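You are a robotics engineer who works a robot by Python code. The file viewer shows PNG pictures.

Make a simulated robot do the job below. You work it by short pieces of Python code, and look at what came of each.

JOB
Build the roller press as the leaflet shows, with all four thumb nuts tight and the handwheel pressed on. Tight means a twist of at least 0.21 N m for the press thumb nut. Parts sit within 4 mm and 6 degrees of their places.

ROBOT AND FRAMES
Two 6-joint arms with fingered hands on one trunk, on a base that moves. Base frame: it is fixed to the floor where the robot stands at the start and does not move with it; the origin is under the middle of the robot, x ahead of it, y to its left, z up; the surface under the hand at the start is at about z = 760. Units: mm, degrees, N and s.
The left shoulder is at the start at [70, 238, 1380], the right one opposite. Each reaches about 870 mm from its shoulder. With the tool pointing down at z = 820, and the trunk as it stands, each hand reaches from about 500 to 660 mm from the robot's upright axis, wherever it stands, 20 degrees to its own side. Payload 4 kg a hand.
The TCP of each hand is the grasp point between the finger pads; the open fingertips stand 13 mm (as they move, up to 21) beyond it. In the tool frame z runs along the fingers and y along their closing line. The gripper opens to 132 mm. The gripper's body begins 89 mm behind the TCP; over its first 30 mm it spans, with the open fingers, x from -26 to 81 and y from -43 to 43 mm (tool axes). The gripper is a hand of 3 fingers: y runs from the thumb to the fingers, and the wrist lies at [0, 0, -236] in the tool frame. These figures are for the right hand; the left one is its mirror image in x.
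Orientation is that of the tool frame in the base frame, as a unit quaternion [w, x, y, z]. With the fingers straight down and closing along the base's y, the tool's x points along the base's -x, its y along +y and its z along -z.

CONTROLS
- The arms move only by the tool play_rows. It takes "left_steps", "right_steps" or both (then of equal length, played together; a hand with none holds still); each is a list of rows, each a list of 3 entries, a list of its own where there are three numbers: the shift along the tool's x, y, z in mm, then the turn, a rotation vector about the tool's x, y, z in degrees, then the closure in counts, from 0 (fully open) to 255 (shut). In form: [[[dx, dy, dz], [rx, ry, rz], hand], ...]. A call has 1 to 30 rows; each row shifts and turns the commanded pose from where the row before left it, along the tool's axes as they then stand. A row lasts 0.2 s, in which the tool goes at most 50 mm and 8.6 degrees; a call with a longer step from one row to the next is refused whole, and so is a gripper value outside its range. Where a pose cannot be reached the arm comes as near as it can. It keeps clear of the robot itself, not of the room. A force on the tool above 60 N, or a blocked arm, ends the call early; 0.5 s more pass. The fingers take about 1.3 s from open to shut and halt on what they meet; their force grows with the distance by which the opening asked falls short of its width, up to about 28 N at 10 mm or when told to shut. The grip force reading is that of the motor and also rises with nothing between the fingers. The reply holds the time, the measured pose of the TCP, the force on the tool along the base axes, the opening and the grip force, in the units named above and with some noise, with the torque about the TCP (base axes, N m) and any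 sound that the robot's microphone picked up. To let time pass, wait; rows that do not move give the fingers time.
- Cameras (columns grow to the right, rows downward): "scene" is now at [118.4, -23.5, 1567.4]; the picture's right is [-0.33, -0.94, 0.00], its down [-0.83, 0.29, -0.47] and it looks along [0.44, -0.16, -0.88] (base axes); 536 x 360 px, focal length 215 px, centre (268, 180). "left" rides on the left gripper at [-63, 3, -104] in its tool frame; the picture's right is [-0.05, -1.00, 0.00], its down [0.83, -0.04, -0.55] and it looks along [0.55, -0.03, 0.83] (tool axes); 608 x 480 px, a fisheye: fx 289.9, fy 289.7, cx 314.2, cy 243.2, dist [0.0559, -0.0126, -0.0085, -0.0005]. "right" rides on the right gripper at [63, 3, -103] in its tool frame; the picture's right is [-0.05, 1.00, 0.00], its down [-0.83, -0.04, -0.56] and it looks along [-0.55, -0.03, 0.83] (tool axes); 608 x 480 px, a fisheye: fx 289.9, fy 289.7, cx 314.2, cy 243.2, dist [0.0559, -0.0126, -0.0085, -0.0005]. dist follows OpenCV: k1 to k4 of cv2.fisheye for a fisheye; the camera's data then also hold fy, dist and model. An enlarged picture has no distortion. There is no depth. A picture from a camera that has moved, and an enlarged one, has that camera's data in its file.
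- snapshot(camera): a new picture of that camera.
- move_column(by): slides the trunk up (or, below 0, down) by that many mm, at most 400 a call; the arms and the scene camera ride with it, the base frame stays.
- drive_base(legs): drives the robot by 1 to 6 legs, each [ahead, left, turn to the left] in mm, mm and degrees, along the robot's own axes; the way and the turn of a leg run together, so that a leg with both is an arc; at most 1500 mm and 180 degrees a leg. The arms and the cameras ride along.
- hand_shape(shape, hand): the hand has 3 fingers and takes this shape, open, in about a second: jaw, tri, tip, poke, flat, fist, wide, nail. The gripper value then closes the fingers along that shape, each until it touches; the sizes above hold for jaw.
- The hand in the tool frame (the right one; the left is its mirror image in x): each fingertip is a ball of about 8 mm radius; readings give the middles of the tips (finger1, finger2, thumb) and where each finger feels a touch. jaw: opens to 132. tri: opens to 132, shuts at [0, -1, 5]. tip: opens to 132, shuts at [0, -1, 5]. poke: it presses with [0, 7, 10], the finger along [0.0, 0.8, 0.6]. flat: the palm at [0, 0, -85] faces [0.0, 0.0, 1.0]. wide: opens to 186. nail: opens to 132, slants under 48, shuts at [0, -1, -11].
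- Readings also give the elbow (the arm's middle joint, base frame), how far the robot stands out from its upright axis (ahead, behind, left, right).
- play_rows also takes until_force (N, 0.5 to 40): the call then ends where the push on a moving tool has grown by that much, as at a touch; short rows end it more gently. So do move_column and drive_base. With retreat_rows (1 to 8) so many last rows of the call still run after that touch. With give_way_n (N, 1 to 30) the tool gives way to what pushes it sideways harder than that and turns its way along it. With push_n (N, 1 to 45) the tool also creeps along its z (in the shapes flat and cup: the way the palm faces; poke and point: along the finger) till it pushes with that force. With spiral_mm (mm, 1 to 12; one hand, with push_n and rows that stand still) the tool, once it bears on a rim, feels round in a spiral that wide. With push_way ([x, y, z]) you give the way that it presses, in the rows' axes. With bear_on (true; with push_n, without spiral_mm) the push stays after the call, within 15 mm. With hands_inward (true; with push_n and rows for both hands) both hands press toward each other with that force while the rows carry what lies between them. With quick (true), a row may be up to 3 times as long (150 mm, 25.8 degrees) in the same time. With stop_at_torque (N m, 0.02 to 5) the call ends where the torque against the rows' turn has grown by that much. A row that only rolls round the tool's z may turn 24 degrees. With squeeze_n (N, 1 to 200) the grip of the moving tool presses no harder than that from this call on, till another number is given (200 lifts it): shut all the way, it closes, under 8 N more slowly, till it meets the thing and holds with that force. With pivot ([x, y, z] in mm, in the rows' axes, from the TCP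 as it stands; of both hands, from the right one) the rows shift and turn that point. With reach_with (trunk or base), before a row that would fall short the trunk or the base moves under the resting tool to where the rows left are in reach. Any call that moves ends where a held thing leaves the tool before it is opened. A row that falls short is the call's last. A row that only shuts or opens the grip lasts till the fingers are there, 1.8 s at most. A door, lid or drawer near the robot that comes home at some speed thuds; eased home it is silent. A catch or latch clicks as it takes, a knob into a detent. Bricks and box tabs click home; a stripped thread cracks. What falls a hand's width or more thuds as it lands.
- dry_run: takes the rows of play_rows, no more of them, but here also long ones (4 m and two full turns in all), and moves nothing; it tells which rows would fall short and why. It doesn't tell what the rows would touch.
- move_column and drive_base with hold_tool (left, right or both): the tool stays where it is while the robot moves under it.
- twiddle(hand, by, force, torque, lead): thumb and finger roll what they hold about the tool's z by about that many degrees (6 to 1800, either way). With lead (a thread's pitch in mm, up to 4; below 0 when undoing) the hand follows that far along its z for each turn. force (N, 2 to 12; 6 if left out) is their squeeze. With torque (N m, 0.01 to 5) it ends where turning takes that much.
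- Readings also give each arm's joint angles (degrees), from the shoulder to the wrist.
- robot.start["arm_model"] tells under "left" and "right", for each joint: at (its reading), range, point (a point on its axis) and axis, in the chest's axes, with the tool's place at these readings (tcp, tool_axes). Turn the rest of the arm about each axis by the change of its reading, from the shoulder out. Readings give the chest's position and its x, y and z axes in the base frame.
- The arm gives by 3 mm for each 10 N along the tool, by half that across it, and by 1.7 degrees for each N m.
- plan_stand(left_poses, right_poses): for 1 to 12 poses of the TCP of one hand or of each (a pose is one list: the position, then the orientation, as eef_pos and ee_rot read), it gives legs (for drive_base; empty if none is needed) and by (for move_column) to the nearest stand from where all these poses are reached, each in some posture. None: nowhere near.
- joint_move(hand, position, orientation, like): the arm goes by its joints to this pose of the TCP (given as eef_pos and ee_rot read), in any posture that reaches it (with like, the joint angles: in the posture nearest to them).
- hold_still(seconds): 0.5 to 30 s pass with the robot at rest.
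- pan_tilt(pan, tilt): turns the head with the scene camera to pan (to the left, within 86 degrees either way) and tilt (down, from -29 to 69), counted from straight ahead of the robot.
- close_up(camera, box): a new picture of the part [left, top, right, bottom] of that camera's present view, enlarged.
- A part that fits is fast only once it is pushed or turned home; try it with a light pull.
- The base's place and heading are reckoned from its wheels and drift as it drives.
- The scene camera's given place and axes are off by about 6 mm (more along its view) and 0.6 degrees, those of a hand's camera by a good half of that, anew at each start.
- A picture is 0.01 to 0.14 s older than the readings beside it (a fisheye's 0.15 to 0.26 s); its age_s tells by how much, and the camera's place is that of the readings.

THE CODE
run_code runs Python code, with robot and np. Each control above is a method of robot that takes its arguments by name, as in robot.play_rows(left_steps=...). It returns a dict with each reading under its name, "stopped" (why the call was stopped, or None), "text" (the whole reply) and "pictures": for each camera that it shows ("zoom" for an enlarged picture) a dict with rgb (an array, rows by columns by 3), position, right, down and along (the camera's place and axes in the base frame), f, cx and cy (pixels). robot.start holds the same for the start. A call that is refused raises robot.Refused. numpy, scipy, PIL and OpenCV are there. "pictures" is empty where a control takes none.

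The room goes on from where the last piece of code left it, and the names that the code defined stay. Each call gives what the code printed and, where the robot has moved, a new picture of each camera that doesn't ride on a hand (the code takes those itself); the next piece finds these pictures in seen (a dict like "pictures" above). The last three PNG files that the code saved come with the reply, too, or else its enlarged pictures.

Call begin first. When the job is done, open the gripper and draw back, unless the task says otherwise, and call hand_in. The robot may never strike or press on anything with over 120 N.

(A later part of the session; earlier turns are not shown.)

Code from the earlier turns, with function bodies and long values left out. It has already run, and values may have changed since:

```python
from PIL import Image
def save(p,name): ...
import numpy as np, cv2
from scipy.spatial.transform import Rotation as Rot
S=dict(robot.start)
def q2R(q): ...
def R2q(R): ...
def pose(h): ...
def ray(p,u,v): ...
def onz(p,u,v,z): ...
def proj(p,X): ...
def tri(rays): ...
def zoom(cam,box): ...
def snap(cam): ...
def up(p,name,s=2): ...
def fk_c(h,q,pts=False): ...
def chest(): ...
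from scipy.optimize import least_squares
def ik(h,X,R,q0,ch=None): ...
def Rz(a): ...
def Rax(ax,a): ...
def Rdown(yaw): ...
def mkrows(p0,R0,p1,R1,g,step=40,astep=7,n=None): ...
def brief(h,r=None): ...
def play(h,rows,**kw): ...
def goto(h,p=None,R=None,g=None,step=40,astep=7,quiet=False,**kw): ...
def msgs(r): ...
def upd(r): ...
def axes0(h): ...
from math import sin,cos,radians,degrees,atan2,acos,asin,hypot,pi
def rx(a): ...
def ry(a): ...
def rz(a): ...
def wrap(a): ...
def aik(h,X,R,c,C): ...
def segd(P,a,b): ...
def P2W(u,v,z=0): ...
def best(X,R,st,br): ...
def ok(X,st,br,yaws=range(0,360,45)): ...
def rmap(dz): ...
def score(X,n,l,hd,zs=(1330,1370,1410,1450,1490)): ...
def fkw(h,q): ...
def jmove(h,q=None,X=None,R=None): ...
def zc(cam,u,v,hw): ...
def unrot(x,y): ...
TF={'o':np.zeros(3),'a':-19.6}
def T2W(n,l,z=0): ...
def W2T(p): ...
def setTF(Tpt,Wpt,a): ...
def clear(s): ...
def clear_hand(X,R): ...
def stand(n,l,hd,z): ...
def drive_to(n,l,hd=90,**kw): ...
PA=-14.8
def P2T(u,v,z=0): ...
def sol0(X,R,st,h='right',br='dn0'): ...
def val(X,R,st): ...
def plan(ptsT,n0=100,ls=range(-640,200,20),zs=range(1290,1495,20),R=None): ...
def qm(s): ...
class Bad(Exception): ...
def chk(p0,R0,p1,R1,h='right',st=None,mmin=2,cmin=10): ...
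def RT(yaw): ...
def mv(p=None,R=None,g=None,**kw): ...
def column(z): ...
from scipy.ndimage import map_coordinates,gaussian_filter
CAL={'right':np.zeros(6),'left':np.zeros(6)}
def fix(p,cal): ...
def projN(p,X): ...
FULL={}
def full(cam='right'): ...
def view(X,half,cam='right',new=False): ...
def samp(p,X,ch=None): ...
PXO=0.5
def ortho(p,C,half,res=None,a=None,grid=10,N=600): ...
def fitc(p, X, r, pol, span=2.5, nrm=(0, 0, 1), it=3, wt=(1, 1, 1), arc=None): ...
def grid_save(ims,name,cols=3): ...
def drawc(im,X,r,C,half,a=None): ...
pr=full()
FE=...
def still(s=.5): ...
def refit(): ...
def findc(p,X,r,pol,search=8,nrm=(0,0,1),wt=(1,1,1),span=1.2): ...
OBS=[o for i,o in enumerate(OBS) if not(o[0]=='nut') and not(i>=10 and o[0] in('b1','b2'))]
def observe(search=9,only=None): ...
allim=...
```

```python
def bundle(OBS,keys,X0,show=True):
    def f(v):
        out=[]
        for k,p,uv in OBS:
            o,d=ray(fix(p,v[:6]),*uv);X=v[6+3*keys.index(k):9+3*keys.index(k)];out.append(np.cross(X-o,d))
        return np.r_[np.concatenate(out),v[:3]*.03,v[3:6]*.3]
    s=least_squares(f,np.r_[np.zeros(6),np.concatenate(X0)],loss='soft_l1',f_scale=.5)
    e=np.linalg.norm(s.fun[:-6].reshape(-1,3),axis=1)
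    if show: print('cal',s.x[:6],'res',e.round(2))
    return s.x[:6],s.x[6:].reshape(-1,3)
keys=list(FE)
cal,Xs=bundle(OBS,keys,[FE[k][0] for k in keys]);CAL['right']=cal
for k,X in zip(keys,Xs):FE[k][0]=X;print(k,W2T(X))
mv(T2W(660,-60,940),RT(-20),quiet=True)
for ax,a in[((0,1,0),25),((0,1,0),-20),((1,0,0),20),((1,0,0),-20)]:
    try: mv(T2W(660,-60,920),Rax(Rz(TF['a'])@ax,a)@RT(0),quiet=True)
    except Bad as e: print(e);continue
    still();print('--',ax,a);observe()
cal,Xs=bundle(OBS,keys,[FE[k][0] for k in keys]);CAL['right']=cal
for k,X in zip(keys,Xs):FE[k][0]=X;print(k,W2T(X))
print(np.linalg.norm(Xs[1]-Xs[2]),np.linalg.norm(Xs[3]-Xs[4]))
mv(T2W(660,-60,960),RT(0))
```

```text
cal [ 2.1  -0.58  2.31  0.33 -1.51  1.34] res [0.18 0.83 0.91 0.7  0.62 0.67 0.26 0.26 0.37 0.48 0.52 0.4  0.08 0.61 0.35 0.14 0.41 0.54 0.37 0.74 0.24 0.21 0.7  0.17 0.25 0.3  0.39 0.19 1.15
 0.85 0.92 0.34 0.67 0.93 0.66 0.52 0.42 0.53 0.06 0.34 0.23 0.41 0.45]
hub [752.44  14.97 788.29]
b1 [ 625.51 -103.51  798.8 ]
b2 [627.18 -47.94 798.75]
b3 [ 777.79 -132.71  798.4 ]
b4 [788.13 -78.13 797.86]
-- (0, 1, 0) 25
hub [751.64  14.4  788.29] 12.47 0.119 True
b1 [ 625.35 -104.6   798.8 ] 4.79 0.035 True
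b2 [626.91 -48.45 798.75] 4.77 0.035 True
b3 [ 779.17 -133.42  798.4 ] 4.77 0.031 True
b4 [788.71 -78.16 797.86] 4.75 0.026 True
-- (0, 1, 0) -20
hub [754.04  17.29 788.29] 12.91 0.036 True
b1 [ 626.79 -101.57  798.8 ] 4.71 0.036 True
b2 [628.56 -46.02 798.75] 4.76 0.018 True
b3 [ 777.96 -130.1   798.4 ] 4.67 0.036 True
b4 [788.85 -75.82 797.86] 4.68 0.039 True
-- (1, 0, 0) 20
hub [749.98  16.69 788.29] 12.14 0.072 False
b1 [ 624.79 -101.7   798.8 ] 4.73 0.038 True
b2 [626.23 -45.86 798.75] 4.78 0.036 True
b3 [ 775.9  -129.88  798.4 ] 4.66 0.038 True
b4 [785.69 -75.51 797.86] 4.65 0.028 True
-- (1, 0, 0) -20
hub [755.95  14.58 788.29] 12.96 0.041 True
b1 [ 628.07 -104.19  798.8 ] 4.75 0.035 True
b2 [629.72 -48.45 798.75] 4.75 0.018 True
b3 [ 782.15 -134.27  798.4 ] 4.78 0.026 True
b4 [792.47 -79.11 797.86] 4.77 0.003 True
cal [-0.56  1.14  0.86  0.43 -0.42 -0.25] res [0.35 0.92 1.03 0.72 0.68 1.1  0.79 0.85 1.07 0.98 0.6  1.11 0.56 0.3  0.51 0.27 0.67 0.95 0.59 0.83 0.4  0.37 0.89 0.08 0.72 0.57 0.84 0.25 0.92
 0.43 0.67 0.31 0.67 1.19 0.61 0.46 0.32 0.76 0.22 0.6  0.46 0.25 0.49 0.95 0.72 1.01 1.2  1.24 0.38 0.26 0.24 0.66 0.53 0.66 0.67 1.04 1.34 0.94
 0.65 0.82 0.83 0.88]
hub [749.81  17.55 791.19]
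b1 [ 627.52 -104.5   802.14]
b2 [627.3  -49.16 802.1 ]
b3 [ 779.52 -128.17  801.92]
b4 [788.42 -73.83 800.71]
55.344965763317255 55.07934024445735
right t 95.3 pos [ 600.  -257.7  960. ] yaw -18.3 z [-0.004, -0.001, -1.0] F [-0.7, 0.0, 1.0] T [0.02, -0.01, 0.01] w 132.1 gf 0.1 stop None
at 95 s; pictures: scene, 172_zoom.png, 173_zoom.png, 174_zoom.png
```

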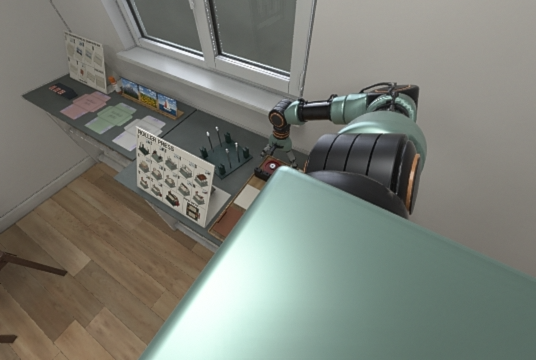

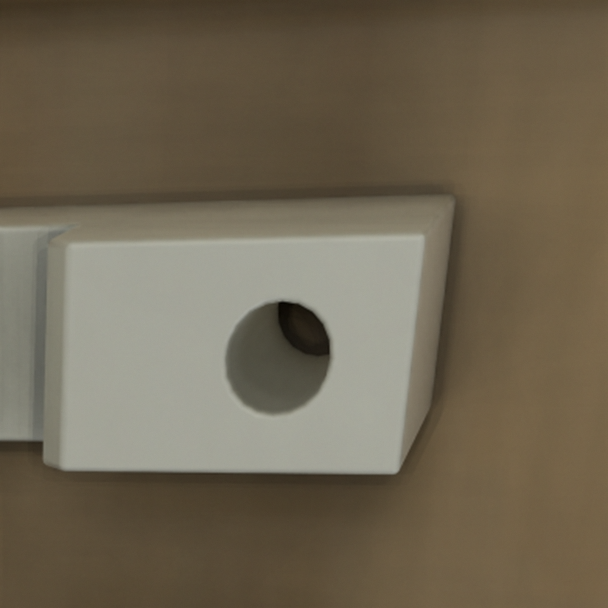

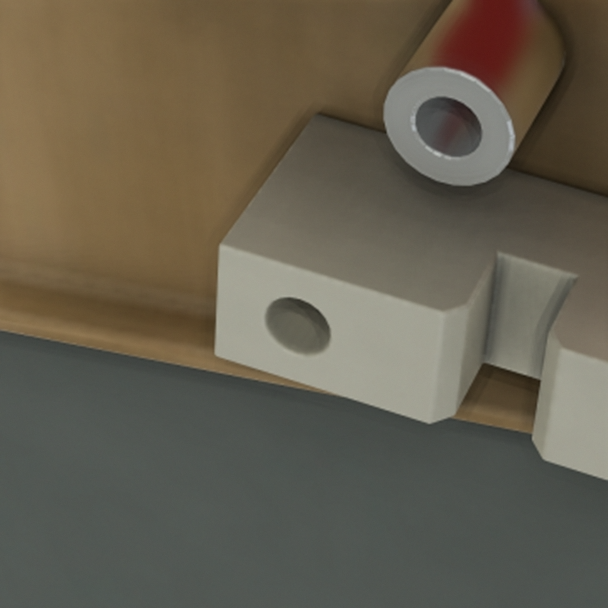

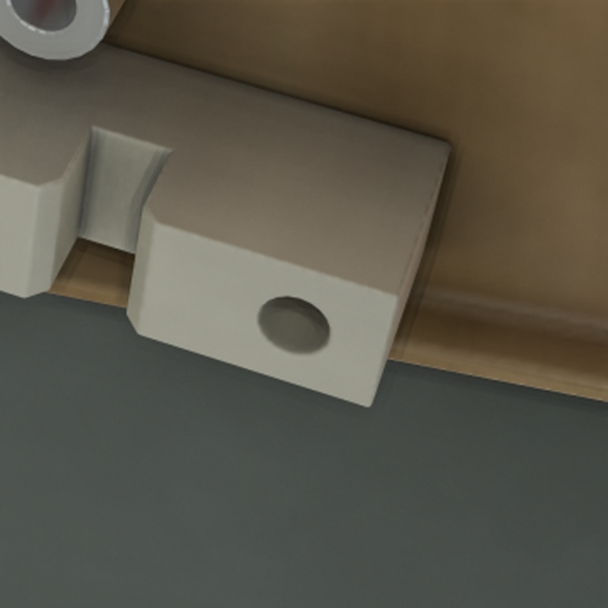

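```python
still(1)
for i in range(8):
    r=robot.snapshot(camera='right');p=r['pictures']['right']
    z=fix(zc('right',*projN(p,FE['b1'][0]),25),CAL['right']);c,rr,e=findc(z,FE['b1'][0],4.75,1)
    print(p['position'],z['raw']['position'],np.array(z['raw']['along']).round(4).tolist(),r.get('right_eef_pos'),r.get('right_ee_rot'),projN(z,c)-[z['cx'],z['cy']],z['f'],W2T(c))
    if i>3: still(.5);print(S['right_eef_pos'],S['right_ee_rot'])
print(r.keys())
```

```text
[ 542.2 -234.8 1064.2] [ 542.2 -234.8 1064.2] [0.5141, -0.2026, -0.8334] None None [ -403.77 -1142.81] 2268.1 [ 627.27 -105.08  802.14]
[ 542.2 -234.8 1064.2] [ 542.2 -234.8 1064.2] [0.5141, -0.2026, -0.8334] None None [ -403.75 -1142.83] 2268.1 [ 627.26 -105.08  802.14]
[ 542.2 -234.8 1064.2] [ 542.2 -234.8 1064.2] [0.5141, -0.2026, -0.8334] None None [ -403.76 -1142.83] 2268.1 [ 627.27 -105.08  802.14]
[ 542.2 -234.8 1064.2] [ 542.2 -234.8 1064.2] [0.5141, -0.2026, -0.8334] None None [ -403.78 -1142.81] 2268.1 [ 627.27 -105.08  802.14]
[ 542.2 -234.8 1064.2] [ 542.2 -234.8 1064.2] [0.5141, -0.2026, -0.8334] None None [ -403.76 -1142.83] 2268.1 [ 627.26 -105.08  802.14]
[600.0, -257.8, 960.0] [-0.002, 0.158, 0.987, -0.002]
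[ 542.2 -234.8 1064.2] [ 542.2 -234.8 1064.2] [0.5141, -0.2026, -0.8334] None None [ -403.65 -1142.64] 2268.1 [ 627.28 -105.07  802.14]
[600.0, -257.9, 960.0] [-0.002, 0.158, 0.987, -0.002]
[ 542.2 -234.8 1064.2] [ 542.2 -234.8 1064.2] [0.5141, -0.2026, -0.8334] None None [ -403.28 -1142.63] 2268.1 [ 627.29 -105.03  802.14]
[600.0, -257.8, 960.0] [-0.002, 0.158, 0.987, -0.002]
[ 542.2 -234.8 1064.2] [ 542.2 -234.8 1064.2] [0.5141, -0.2026, -0.8334] None None [ -403.4  -1142.63] 2268.1 [ 627.29 -105.05  802.14]
[600.0, -257.8, 960.0] [-0.002, 0.158, 0.987, -0.002]
dict_keys(['stopped', 'text', 'taken', 'pictures'])
at 98 s; pictures: scene, 190_zoom.png, 193_zoom.png, 196_zoom.png
```

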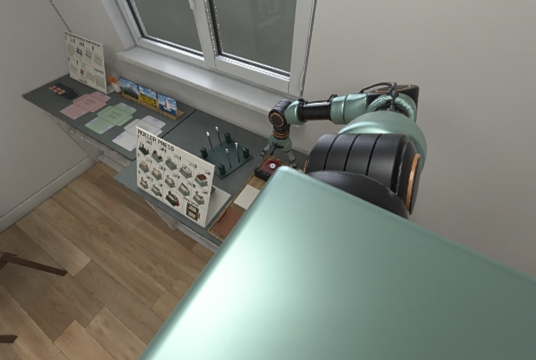

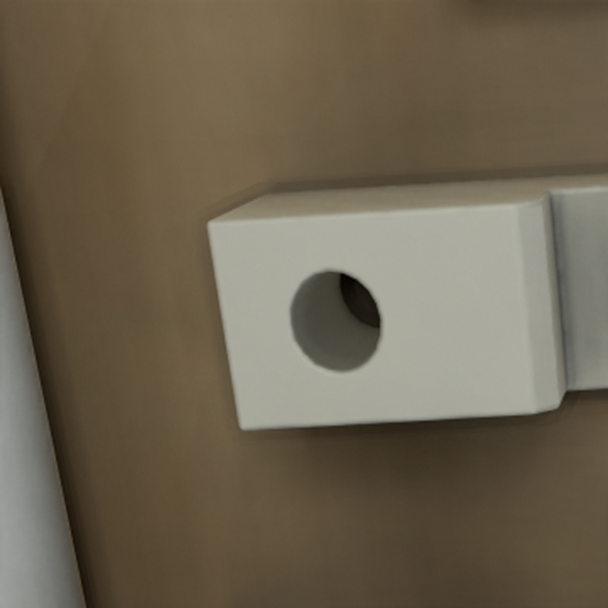

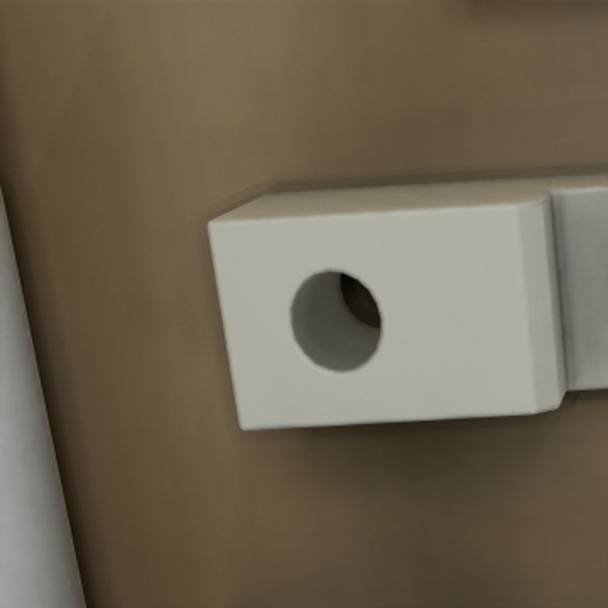

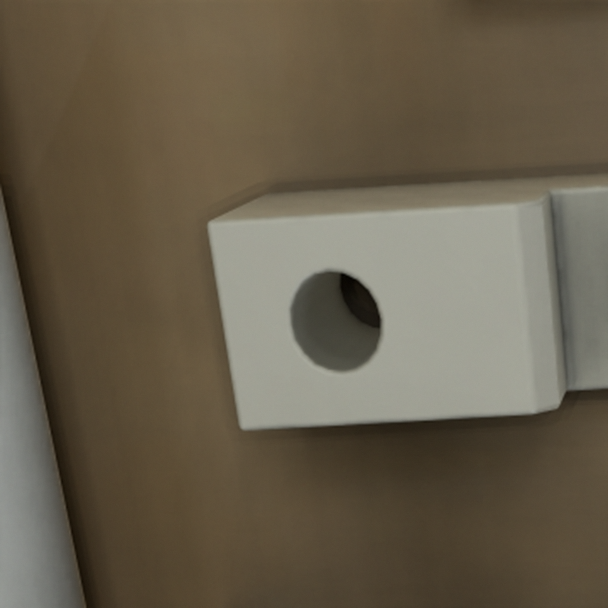

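```python
pp,RR=pose('right');p=snap('right')
Mc=np.array([p['right'],p['down'],p['along']]).T
CT=RR.T@(p['position']-pp);CR=RR.T@Mc;print(CT,CR)
def toolof(p):
    M=np.array([p['right'],p['down'],p['along']]).T;R=M@CR.T;return p['position']-R@CT,R
def model(p,v):
    q=fix(p,v[:6]);q['f']=p['f']*(1+v[6]/100)
    t,R=toolof(p);w=t-236*R[:,2];Rw=Rot.from_rotvec(np.radians(v[7:10])).as_matrix()
    q['position']=w+Rw@(q['position']-w)
    for k in('right','down','along'):q[k]=Rw@q[k]
    return q
def bundle2(use):
    m=np.zeros(10);m[use]=1
    def f(v):
        out=[]
        for k,p,uv in OBS:
            o,d=ray(model(p,v[:10]*m),*uv);X=v[10+3*keys.index(k):13+3*keys.index(k)];out.append(np.cross(X-o,d))
        return np.r_[np.concatenate(out),v[:3]*.03,v[3:10]*.2]
    s=least_squares(f,np.r_[np.zeros(10),np.concatenate([FE[k][0] for k in keys])],loss='soft_l1',f_scale=.5)
    e=s.fun[:-10].reshape(-1,3);Xs=s.x[10:].reshape(-1,3)
    print(s.x[:10],'rms',np.sqrt((e**2).sum(1).mean()).round(3),Xs[:,2],np.linalg.norm(Xs[1]-Xs[2]).round(2),np.linalg.norm(Xs[3]-Xs[4]).round(2));return s.x,e
for use in(range(6),range(7),[0,1,2,3,4,5,7,8,9],range(10)): v,e=bundle2(list(use))
last=None
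for (k,p,uv),ee in zip(OBS,e):
    o,d=ray(model(p,v[:10]),*uv);X=v[10+3*keys.index(k):13+3*keys.index(k)];r=o+d*(X[2]-o[2])/d[2]-X
    if last is None or np.linalg.norm(p['position']-last)>1: print();print(W2T(toolof(p)[0]).round(),end=' ')
    last=p['position'];print(k,r[:2],end=' ')
```

```text
[  62.44    3.33 -104.01] [[-0.05 -0.83 -0.55]
 [ 1.   -0.04 -0.03]
 [-0.   -0.56  0.83]]
[-0.55  1.15  0.87  0.43 -0.42 -0.25  0.    0.   -0.    0.  ] rms 0.744 [791.19 802.15 802.11 801.92 800.72] 55.34 55.08
[-0.55  1.16  0.77  0.43 -0.42 -0.25  0.05 -0.   -0.    0.  ] rms 0.744 [791.2  802.14 802.11 801.92 800.71] 55.34 55.07
[-0.12  1.07  0.83  0.41 -0.62  0.09 -0.   -0.01  0.01 -0.3 ] rms 0.741 [791.37 802.25 802.19 801.95 800.86] 55.31 55.09
[-0.12  1.07  0.83  0.41 -0.62  0.09 -0.   -0.01  0.01 -0.3 ] rms 0.741 [791.37 802.25 802.19 801.95 800.86] 55.31 55.09

[ 654.  -39. 1003.] hub [0.11 0.26] b1 [0.71 0.13] b2 [0.81 0.19] b3 [0.42 0.4 ] b4 [0.26 0.52] 
[659. -60. 888.] hub [-1.35 -0.4 ] b1 [-0.72 -0.3 ] b2 [-0.76 -0.39] b3 [-1.23  0.04] b4 [-1.24  0.01] 
[671. -51. 892.] hub [-0.48 -0.54] b3 [ 0.23 -0.96] b4 [ 0.29 -0.34] b1 [-0.32 -0.12] b2 [-0.11 -0.41] 
[680. -62. 890.] hub [-0.17 -0.2 ] b1 [-0.12 -0.55] b2 [-0.04 -0.89] b4 [-0.19 -0.47] 
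[672. -62. 981.] hub [0.8  0.23] b1 [-0.02 -0.4 ] b2 [ 0.11 -0.32] b4 [ 0.83 -0.34] 
[660. -61. 980.] hub [-0.01 -0.07] b1 [-0.66 -0.24] b2 [-0.56  0.04] b3 [-0.01 -0.84] b4 [ 0.01 -0.27] 
[660. -50. 901.] hub [ 0.02 -0.97] b1 [-0.13 -0.53] b2 [-0.19 -0.71] b3 [-0.29 -0.24] b4 [-0.19 -0.75] 
[680. -69. 900.] hub [-0.28  1.09] b1 [0.18 0.64] b2 [-0.11  0.45] b3 [-0.12  0.25] b4 [-0.4   0.53] 
[670. -50. 971.] hub [-0.08  0.16] b1 [-0.24  0.52] b2 [-0.35  0.33] b3 [-0.31 -0.06] b4 [-0.49 -0.15] 
[659. -59. 922.] hub [0.7  0.87] b1 [0.67 0.53] b2 [0.77 0.87] b3 [1.5 0.3] b4 [1.3  0.82] 
[660. -61. 919.] hub [-0.29  0.15] b1 [-0.08  0.14] b2 [-0.06  0.09] b3 [-0.82  0.65] b4 [-0.49  0.46] 
[661. -59. 920.] b1 [0.41 0.53] b2 [0.27 0.62] b3 [0.02 1.2 ] b4 [-0.18  1.38] 
[659. -58. 921.] hub [ 1.08 -0.37] b1 [ 0.51 -0.22] b2 [ 0.67 -0.08] b3 [ 1.02 -0.93] b4 [ 1.2  -0.71]
at 98 s; pictures: none, as the robot has not moved
```

```python
CAL['right']=np.array([-0.55,1.15,0.87,0.43,-0.42,-0.25])
pA=full();zA=view(T2W(690,-80,790),190)
mv(T2W(760,-60,960),RT(0));still()
pB=full();zB=view(T2W(690,-80,790),170)
C=T2W(680,-80,768)
Image.fromarray(ortho(zA,C,(190,160),res=1/3,grid=20)).save('a.png')
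Image.fromarray(ortho(zB,C,(190,160),res=1/3,grid=20)).save('b.png')
```

```text
right t 99.8 pos [ 694.  -287.3  958.1] yaw -18.1 z [0.007, 0.003, -1.0] F [0.7, -0.6, 0.8] T [-0.02, -0.02, 0.01] w 132.1 gf 0.0 stop None
at 100 s; pictures: scene, a.png, b.png
```

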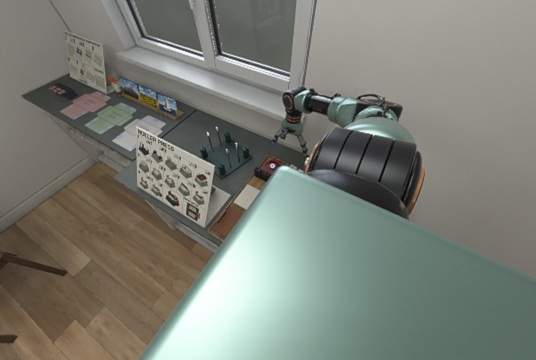

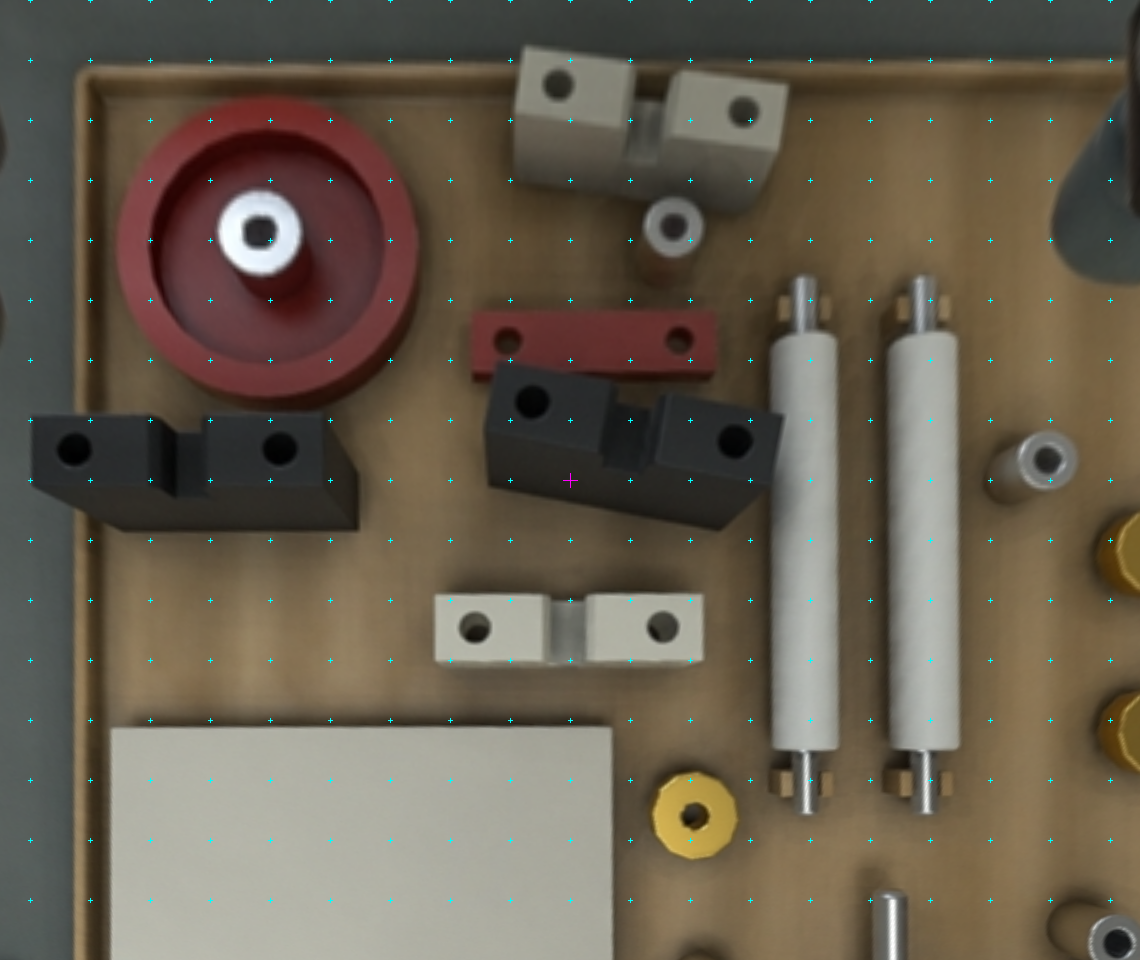

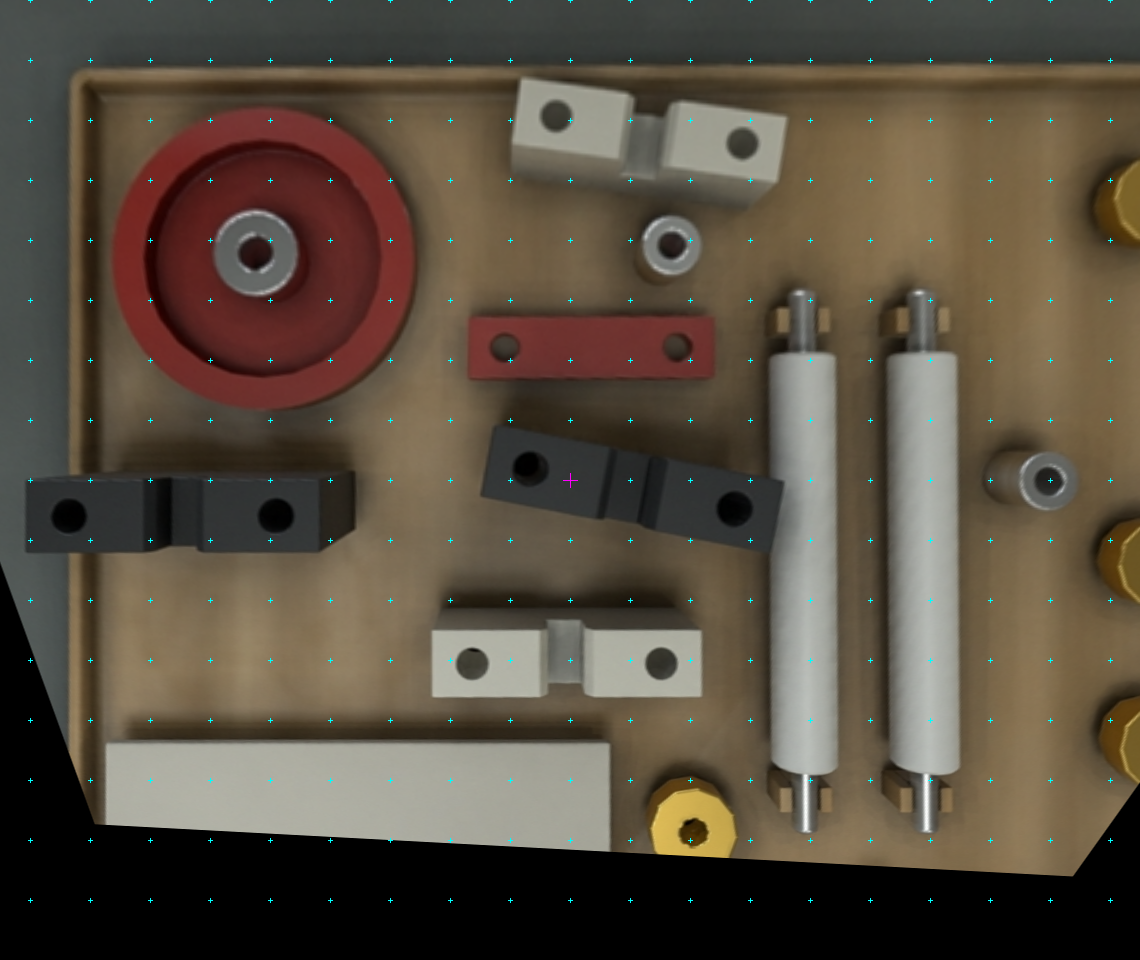

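```python
def opt(px,py,C,hx,hy,res,a=None):
    a=TF['a'] if a is None else a
    return np.array(C)+Rz(a)@np.array([hy-py*res,hx-px*res,0])
def t2(a,b):
    rs=[]
    for p,uv in((zA,a),(zB,b)):
        X=opt(*uv,C,190,160,1/3);d=X-p['position'];rs.append((p['position'],d/np.linalg.norm(d)))
    X,e=tri(rs);return W2T(X),round(e[0],1)
for nm,a,b in[('k1a',(74,449),(69,516)),('k1b',(280,449),(276,515)),('k2a',(532,402),(530,469)),('k2b',(735,441),(734,509)),('strap a',(508,341),(505,347)),('strap b',(679,340),(677,347)),('sp',(674,227),(671,245)),('sp2',(1047,460),(1048,481)),('nut',(695,816),(693,832)),('felt',(612,728),(610,743)),('felt2',(111,728),(106,743)),('wr1 far',(804,277),(801,291)),('wr1 near',(807,812),(806,831)),('wr2 far',(923,277),(919,291)),('wr2 near',(926,812),(926,831)),('wheel rim far',(268,97),(264,107)),('k1 bottom',(358,530),(355,530)),('tray corner',(82,70),(76,73)),('slot k1',(193,433),(187,478)),('slot c',(567,601),(565,620))]: print(nm,*t2(a,b))
```

```text
k1a [673.53  59.2  823.58] 0.8
k1b [673.71   3.49 822.81] 0.7
k2a [686.22 -65.2  823.39] 0.5
k2b [ 675.43 -120.17  824.01] 0.3
strap a [723.79 -58.8  773.95] 0.5
strap b [ 723.72 -114.65  774.83] 0.3
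sp [ 754.84 -110.9   785.02] 0.5
sp2 [ 680.85 -226.9   787.96] 0.1
nut [ 569.69 -117.98  783.5 ] 0.4
felt [597.47 -91.89 782.51] 0.4
felt2 [597.47  67.55 782.16] 0.8
wr1 far [ 740.98 -153.01  781.27] 0.5
wr1 near [ 571.24 -152.59  786.2 ] 0.2
wr2 far [ 741.02 -190.83  781.07] 0.6
wr2 near [ 571.23 -190.    786.15] 0.1
wheel rim far [800.52  18.58 778.36] 0.7
k1 bottom [663.35  -8.83 767.99] 0.5
tray corner [813.76  81.58 772.37] 0.9
slot k1 [682.92  32.64 807.89] 0.9
slot c [637.25 -77.36 786.11] 0.4
at 100 s; pictures: none, as the robot has not moved
```

```python
def rob():
    x,y,h=S['robot x, y, heading'];return np.array([x,y,0.]),h
def standT():
    o,h=rob();return W2T(o)[:2],h-TF['a']
def carry(z=990,R=None,x=345,y=-585):
    o,h=rob();return mv(o+Rz(h)@np.array([x,y,z]),R)
def drive_chk(n,l):
    (n1,l1),hd=standT();p,R=pose('right');c,C=chest();cc=999
    for t in np.linspace(0,1,12):
        d=T2W(n1+(n-n1)*t,l1+(l-l1)*t)-T2W(n1,l1);s=sol0(p+d,R,(c+d,C));cc=min(cc,clear(s),clear_hand(p+d,R))
    if cc<15: raise Bad('drive clear %.0f'%cc)
    drive_to(n,l)
mv(T2W(665,-55,960));column(1470);carry(1000,RT(PA))
drive_chk(90,-120)
pr=full();up(pr,'a.png')
```

```text
right t 101.4 pos [ 605.3 -253.   959.3] yaw -18.2 z [0.009, 0.003, -1.0] F [0.2, -0.2, 0.0] T [-0.02, -0.01, 0.02] w 132.1 gf 0.1 stop None
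right t 103.4 pos [ 604.6 -247.9 1000. ] yaw -32.9 z [-0.0, 0.006, -1.0] F [-0.3, 0.4, -0.8] T [0.0, 0.0, 0.02] w 132.1 gf 0.0 stop None
stand [  95.19 -123.69] 90.0 t 105.9 None
at 106 s; pictures: scene, a.png
```

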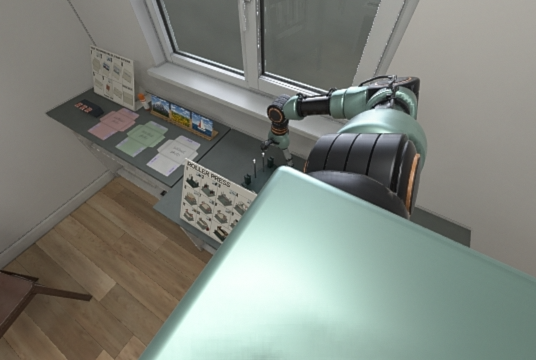

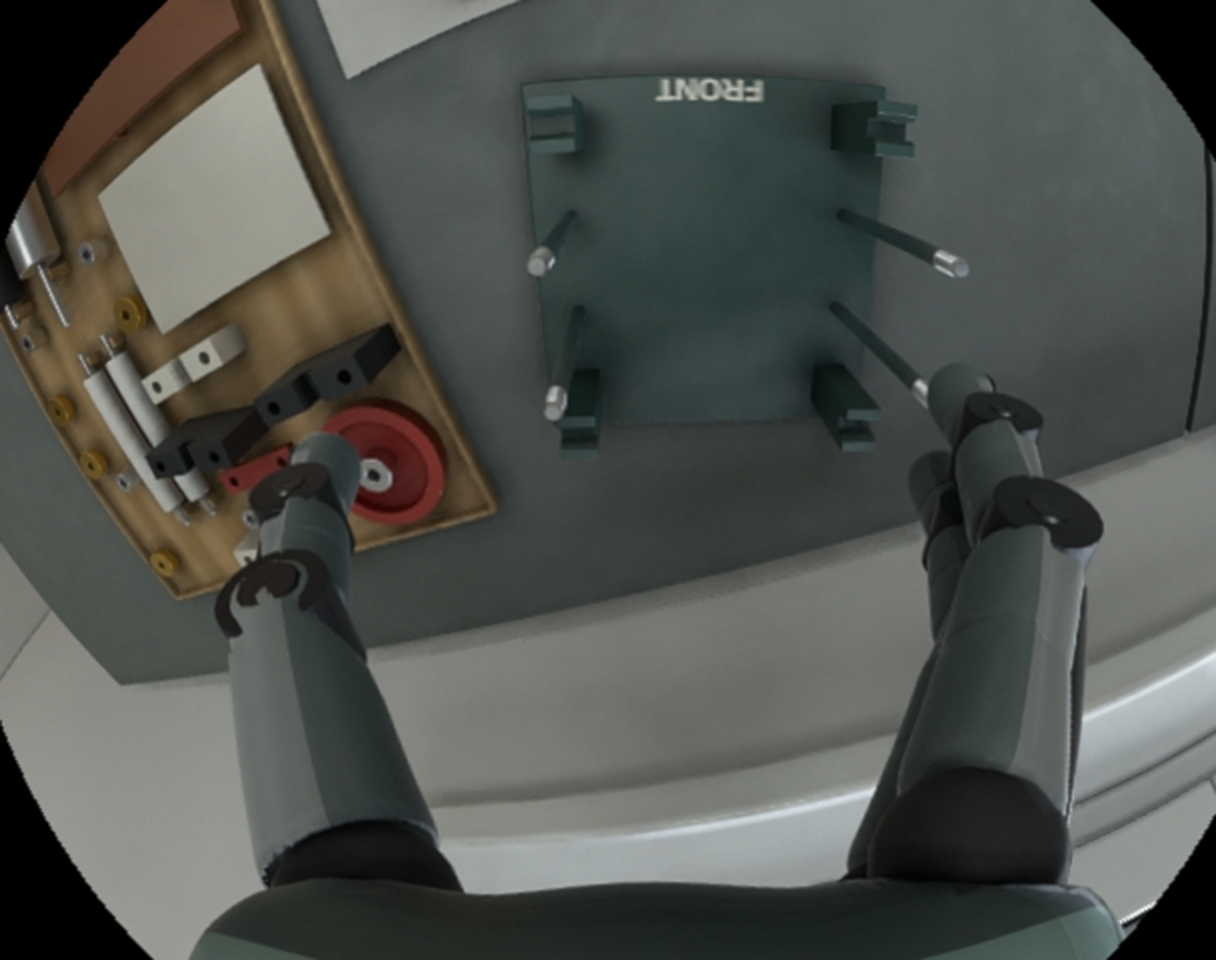

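```python
for nm,uv in[('FR',(538,265)),('BR',(554,409)),('FL',(960,268))]: print(nm,W2T(onz(pr,uv[0]/2,uv[1]/2,904)))
PW={'c':T2W(686.5,272),'a':TF['a']+PA}
def P2W(u,v,z=0): return PW['c']+Rz(PW['a'])@np.array([v,-u,z],float)
def W2P(p):
    d=Rz(-PW['a'])@(np.array(p,float)-PW['c']);return np.array([-d[1],d[0],d[2]])
def RP(yaw=0): return Rdown(PW['a']+yaw)
POSTS={'FR':(77,-28),'BR':(77,28),'FL':(-77,-28),'BL':(-77,28)}
print({k:W2T(P2W(*v)) for k,v in POSTS.items()})
mv(P2W(0,0,990),RP());still();full()
V1={k:view(P2W(*v,900),20) for k,v in POSTS.items()}
zA=view(P2W(0,0,800),150)
grid_save([V1[k]['rgb'] for k in V1],'a.png',2)
```

```text
FR [640.66 200.12 904.  ]
BR [694.86 185.66 904.  ]
FL [681.7  350.48 904.  ]
{'FR': array([639.76, 204.71,   0.  ]), 'BR': array([693.9, 190.4,   0. ]), 'FL': array([679.1, 353.6,   0. ]), 'BL': array([733.24, 339.29,   0.  ])}
right t 106.9 pos [727.5  49.  989.2] yaw -32.9 z [-0.001, 0.002, -1.0] F [0.7, -0.7, 0.0] T [0.01, 0.01, 0.0] w 132.1 gf 0.0 stop None
at 107 s; pictures: scene, a.png
```

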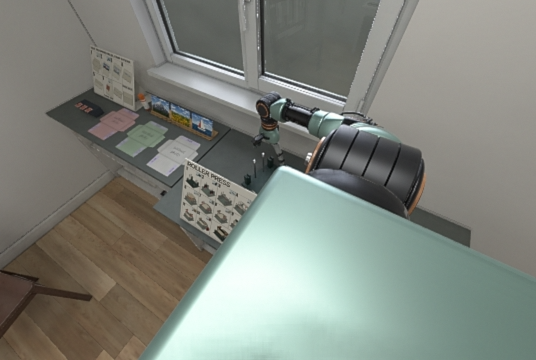

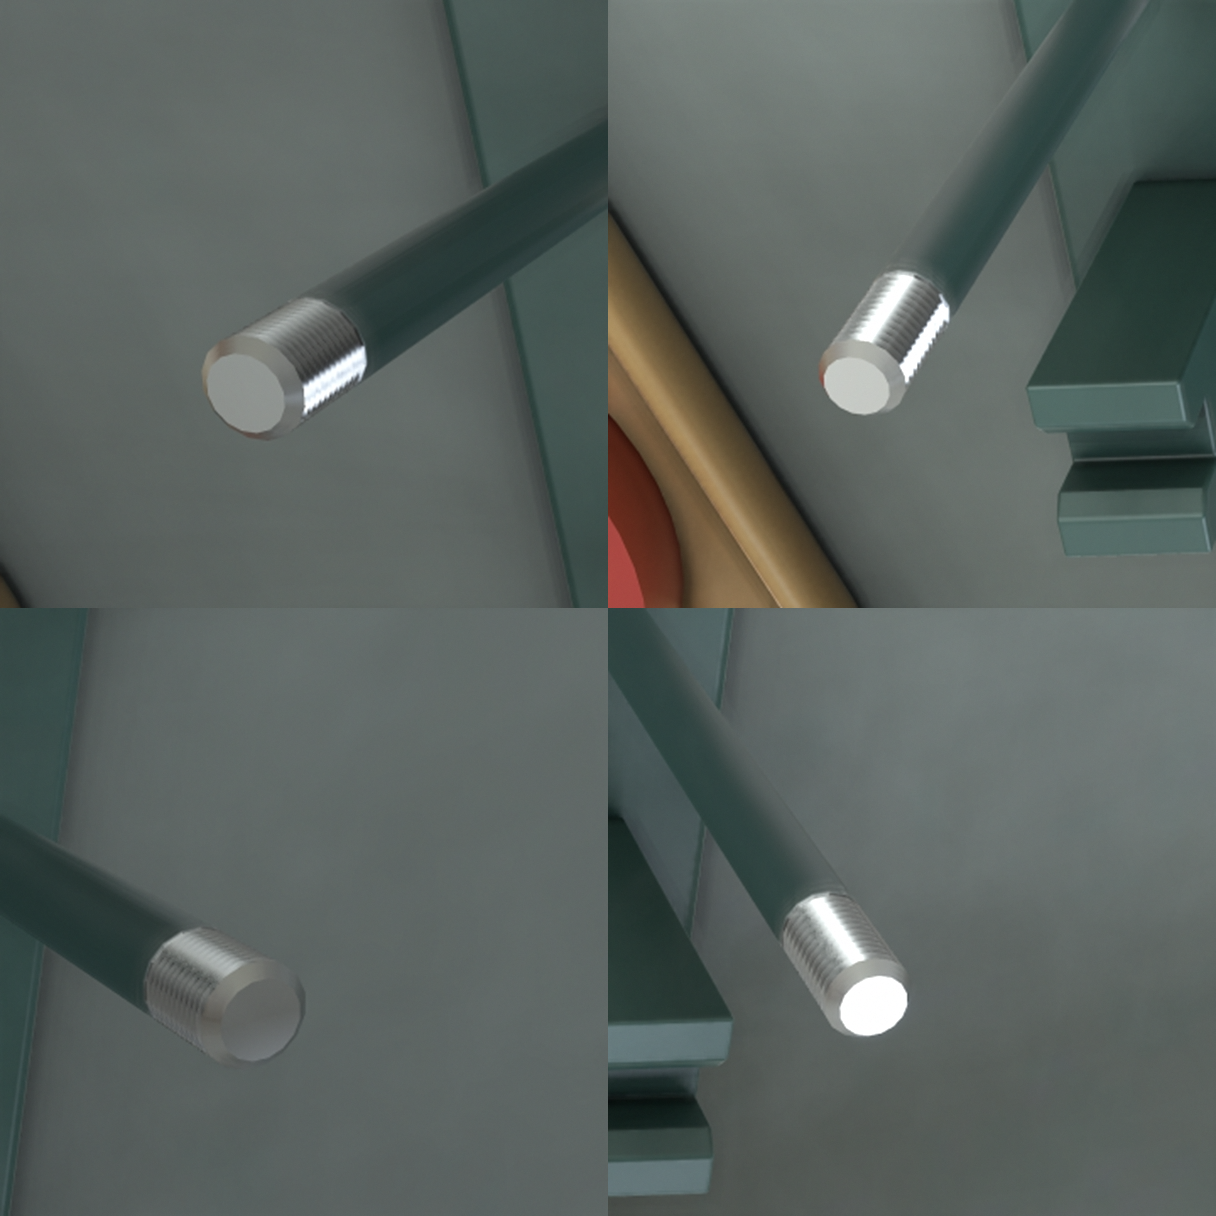

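```python
def findtop(p,X,r=3.0,search=9):
    X=np.array(X,float);e1=np.array([1.,0,0]);e2=np.array([0,1.,0])
    res=.1;n=int((search+r+2)/res);xs=np.arange(-n,n+1)*res
    I=samp(p,X+xs[None,:,None]*e1+xs[:,None,None]*e2)
    gx=gaussian_filter(I,(1.2,1.2,0),order=(0,1,0));gy=gaussian_filter(I,(1.2,1.2,0),order=(1,0,0))
    Jxx=(gx*gx).sum(-1);Jyy=(gy*gy).sum(-1);Jxy=(gx*gy).sum(-1);m=Jxx+Jyy;k=1/(m+2.0)
    t=int((r+1)/res);tx=np.arange(-t,t+1)*res;TX,TY=np.meshgrid(tx,tx);RR=np.hypot(TX,TY)+1e-6
    Wt=np.exp(-((RR-r)/.15)**2/2);Wt/=Wt.sum();Wi=(RR<r-.6)*1.;Wi/=Wi.sum()
    sc=cv2.filter2D((Jxx-Jyy)*k,-1,Wt*(TX**2-TY**2)/RR**2)+cv2.filter2D(2*Jxy*k,-1,Wt*2*TX*TY/RR**2)-1.0*cv2.filter2D(m*k,-1,Wi)
    sc[np.hypot(*np.meshgrid(xs,xs))>search]=-9
    i,j=np.unravel_index(sc.argmax(),sc.shape)
    c,rr,e=fitc(p,X+xs[j]*e1+xs[i]*e2,r,0,.45,it=1)
    return c,rr,float(sc.max())
def rayto(p,X):
    d=np.array(X)-p['position'];return p['position'],d/np.linalg.norm(d)
RAYS={k:[] for k in POSTS};ims=[]
def obs_posts(V,z=904):
    for k,p in V.items():
        X=P2W(*POSTS[k],z);c,rr,sc=findtop(p,X);print(k,W2P(c),round(rr,2),round(sc,2));RAYS[k].append(rayto(p,c));ims.append(drawc(ortho(p,X,15,N=300,grid=0),c,rr,X,15))
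obs_posts(V1)
mv(P2W(0,0,960),RP(130),quiet=True);still();full();obs_posts({k:view(P2W(*v,900),20) for k,v in POSTS.items()})
zB=view(P2W(0,0,800),150)
mv(P2W(0,0,960),RP(0),quiet=True)
mv(P2W(0,0,960),RP(-130),quiet=True);still();full();obs_posts({k:view(P2W(*v,900),20) for k,v in POSTS.items()})
grid_save(ims,'a.png',4)
for k in RAYS: X,e=tri(RAYS[k]);print(k,W2P(X),np.round(e,2))
```

```text
FR [ 83.05 -23.64 904.  ] 3.04 0.79
BR [ 83.33  33.67 904.  ] 3.04 0.87
FL [-74.91 -22.46 904.  ] 3.01 0.34
BL [-74.29  34.7  904.  ] 3.06 0.94
FR [ 81.41 -28.32 904.  ] 3.06 0.93
BR [ 81.98  29.24 904.  ] 3.07 0.81
FL [-76.49 -26.78 904.  ] 3.02 0.35
BL [-76.32  30.6  904.  ] 3.01 0.47
FR [ 85.44 -27.23 904.  ] 3.02 0.79
BR [ 86.04  29.87 904.  ] 3.01 0.38
FL [-71.9  -26.68 904.  ] 3.07 0.66
BL [-71.47  30.98 904.  ] 3.06 0.51
FR [ 80.06 -25.   910.72] [0.03 0.58 0.58]
BR [ 80.37  30.03 910.97] [0.23 0.51 0.33]
FL [-71.35 -23.94 911.07] [0.82 0.28 0.6 ]
BL [-70.89  31.08 911.21] [0.66 0.23 0.65]
at 121 s; pictures: scene, a.png
```

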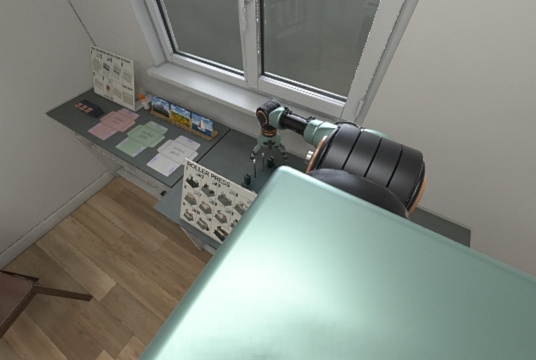

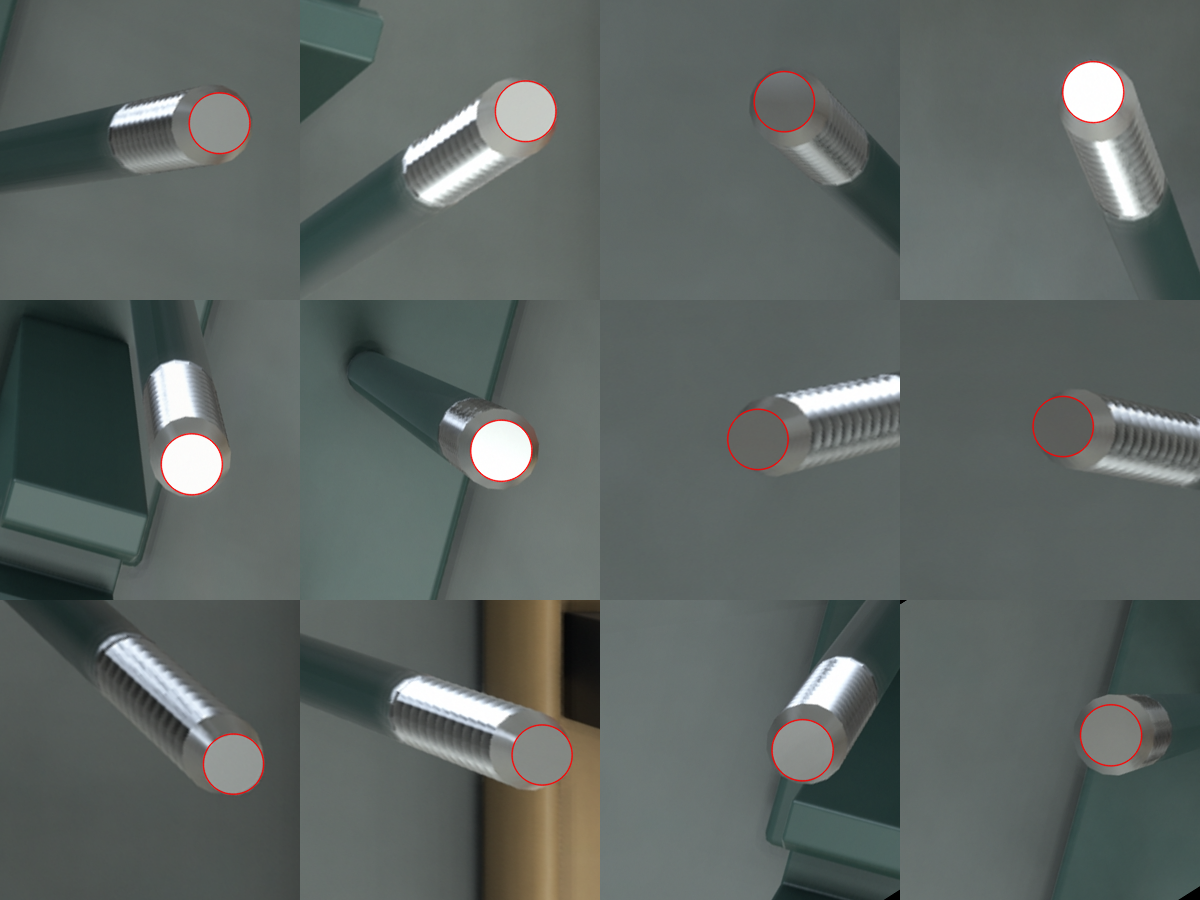

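```python
def f(v):
    out=[]
    for k,p,uv in OBS:
        o,d=ray(fix(p,v[:6]),*uv);X=v[6+3*keys.index(k):9+3*keys.index(k)];out.append(np.cross(X-o,d))
    Xs=v[6:].reshape(-1,3)
    return np.r_[np.concatenate(out),v[:3]*.1,v[3:6]*.5,20*(np.linalg.norm(Xs[1]-Xs[2])-56),20*(np.linalg.norm(Xs[3]-Xs[4])-56),5*(Xs[1:4,2]-Xs[2:5,2])]
s=least_squares(f,np.r_[np.zeros(6),np.concatenate([FE[k][0] for k in keys])]);print(s.x[:6],s.x[6:].reshape(-1,3)[:,2],np.sqrt((s.fun[:len(OBS)*3]**2).sum()/len(OBS)))
CAL2=s.x[:6]
Xm=np.mean([tri(RAYS[k])[0] for k in RAYS],0);PW['c']=np.r_[Xm[:2],0];PW['a']-=0.4
mv(P2W(0,0,980),RP(0))
Image.fromarray(ortho(zA,P2W(0,0,835),(110,110),res=.2,a=PW['a'])).save('a.png')
Image.fromarray(ortho(zB,P2W(0,0,835),(110,110),res=.2,a=PW['a'])).save('b.png')
```

```text
[-0.75  0.67 -0.36  0.32 -0.37 -0.27] [790.22 800.52 800.5  800.47 800.44] 0.7691595248551989
right t 125.2 pos [727.9  44.7 980.4] yaw -33.7 z [-0.002, -0.001, -1.0] F [-0.7, 0.5, -0.4] T [0.0, 0.0, 0.02] w 132.1 gf 0.0 stop None
at 125 s; pictures: scene, a.png, b.png
```

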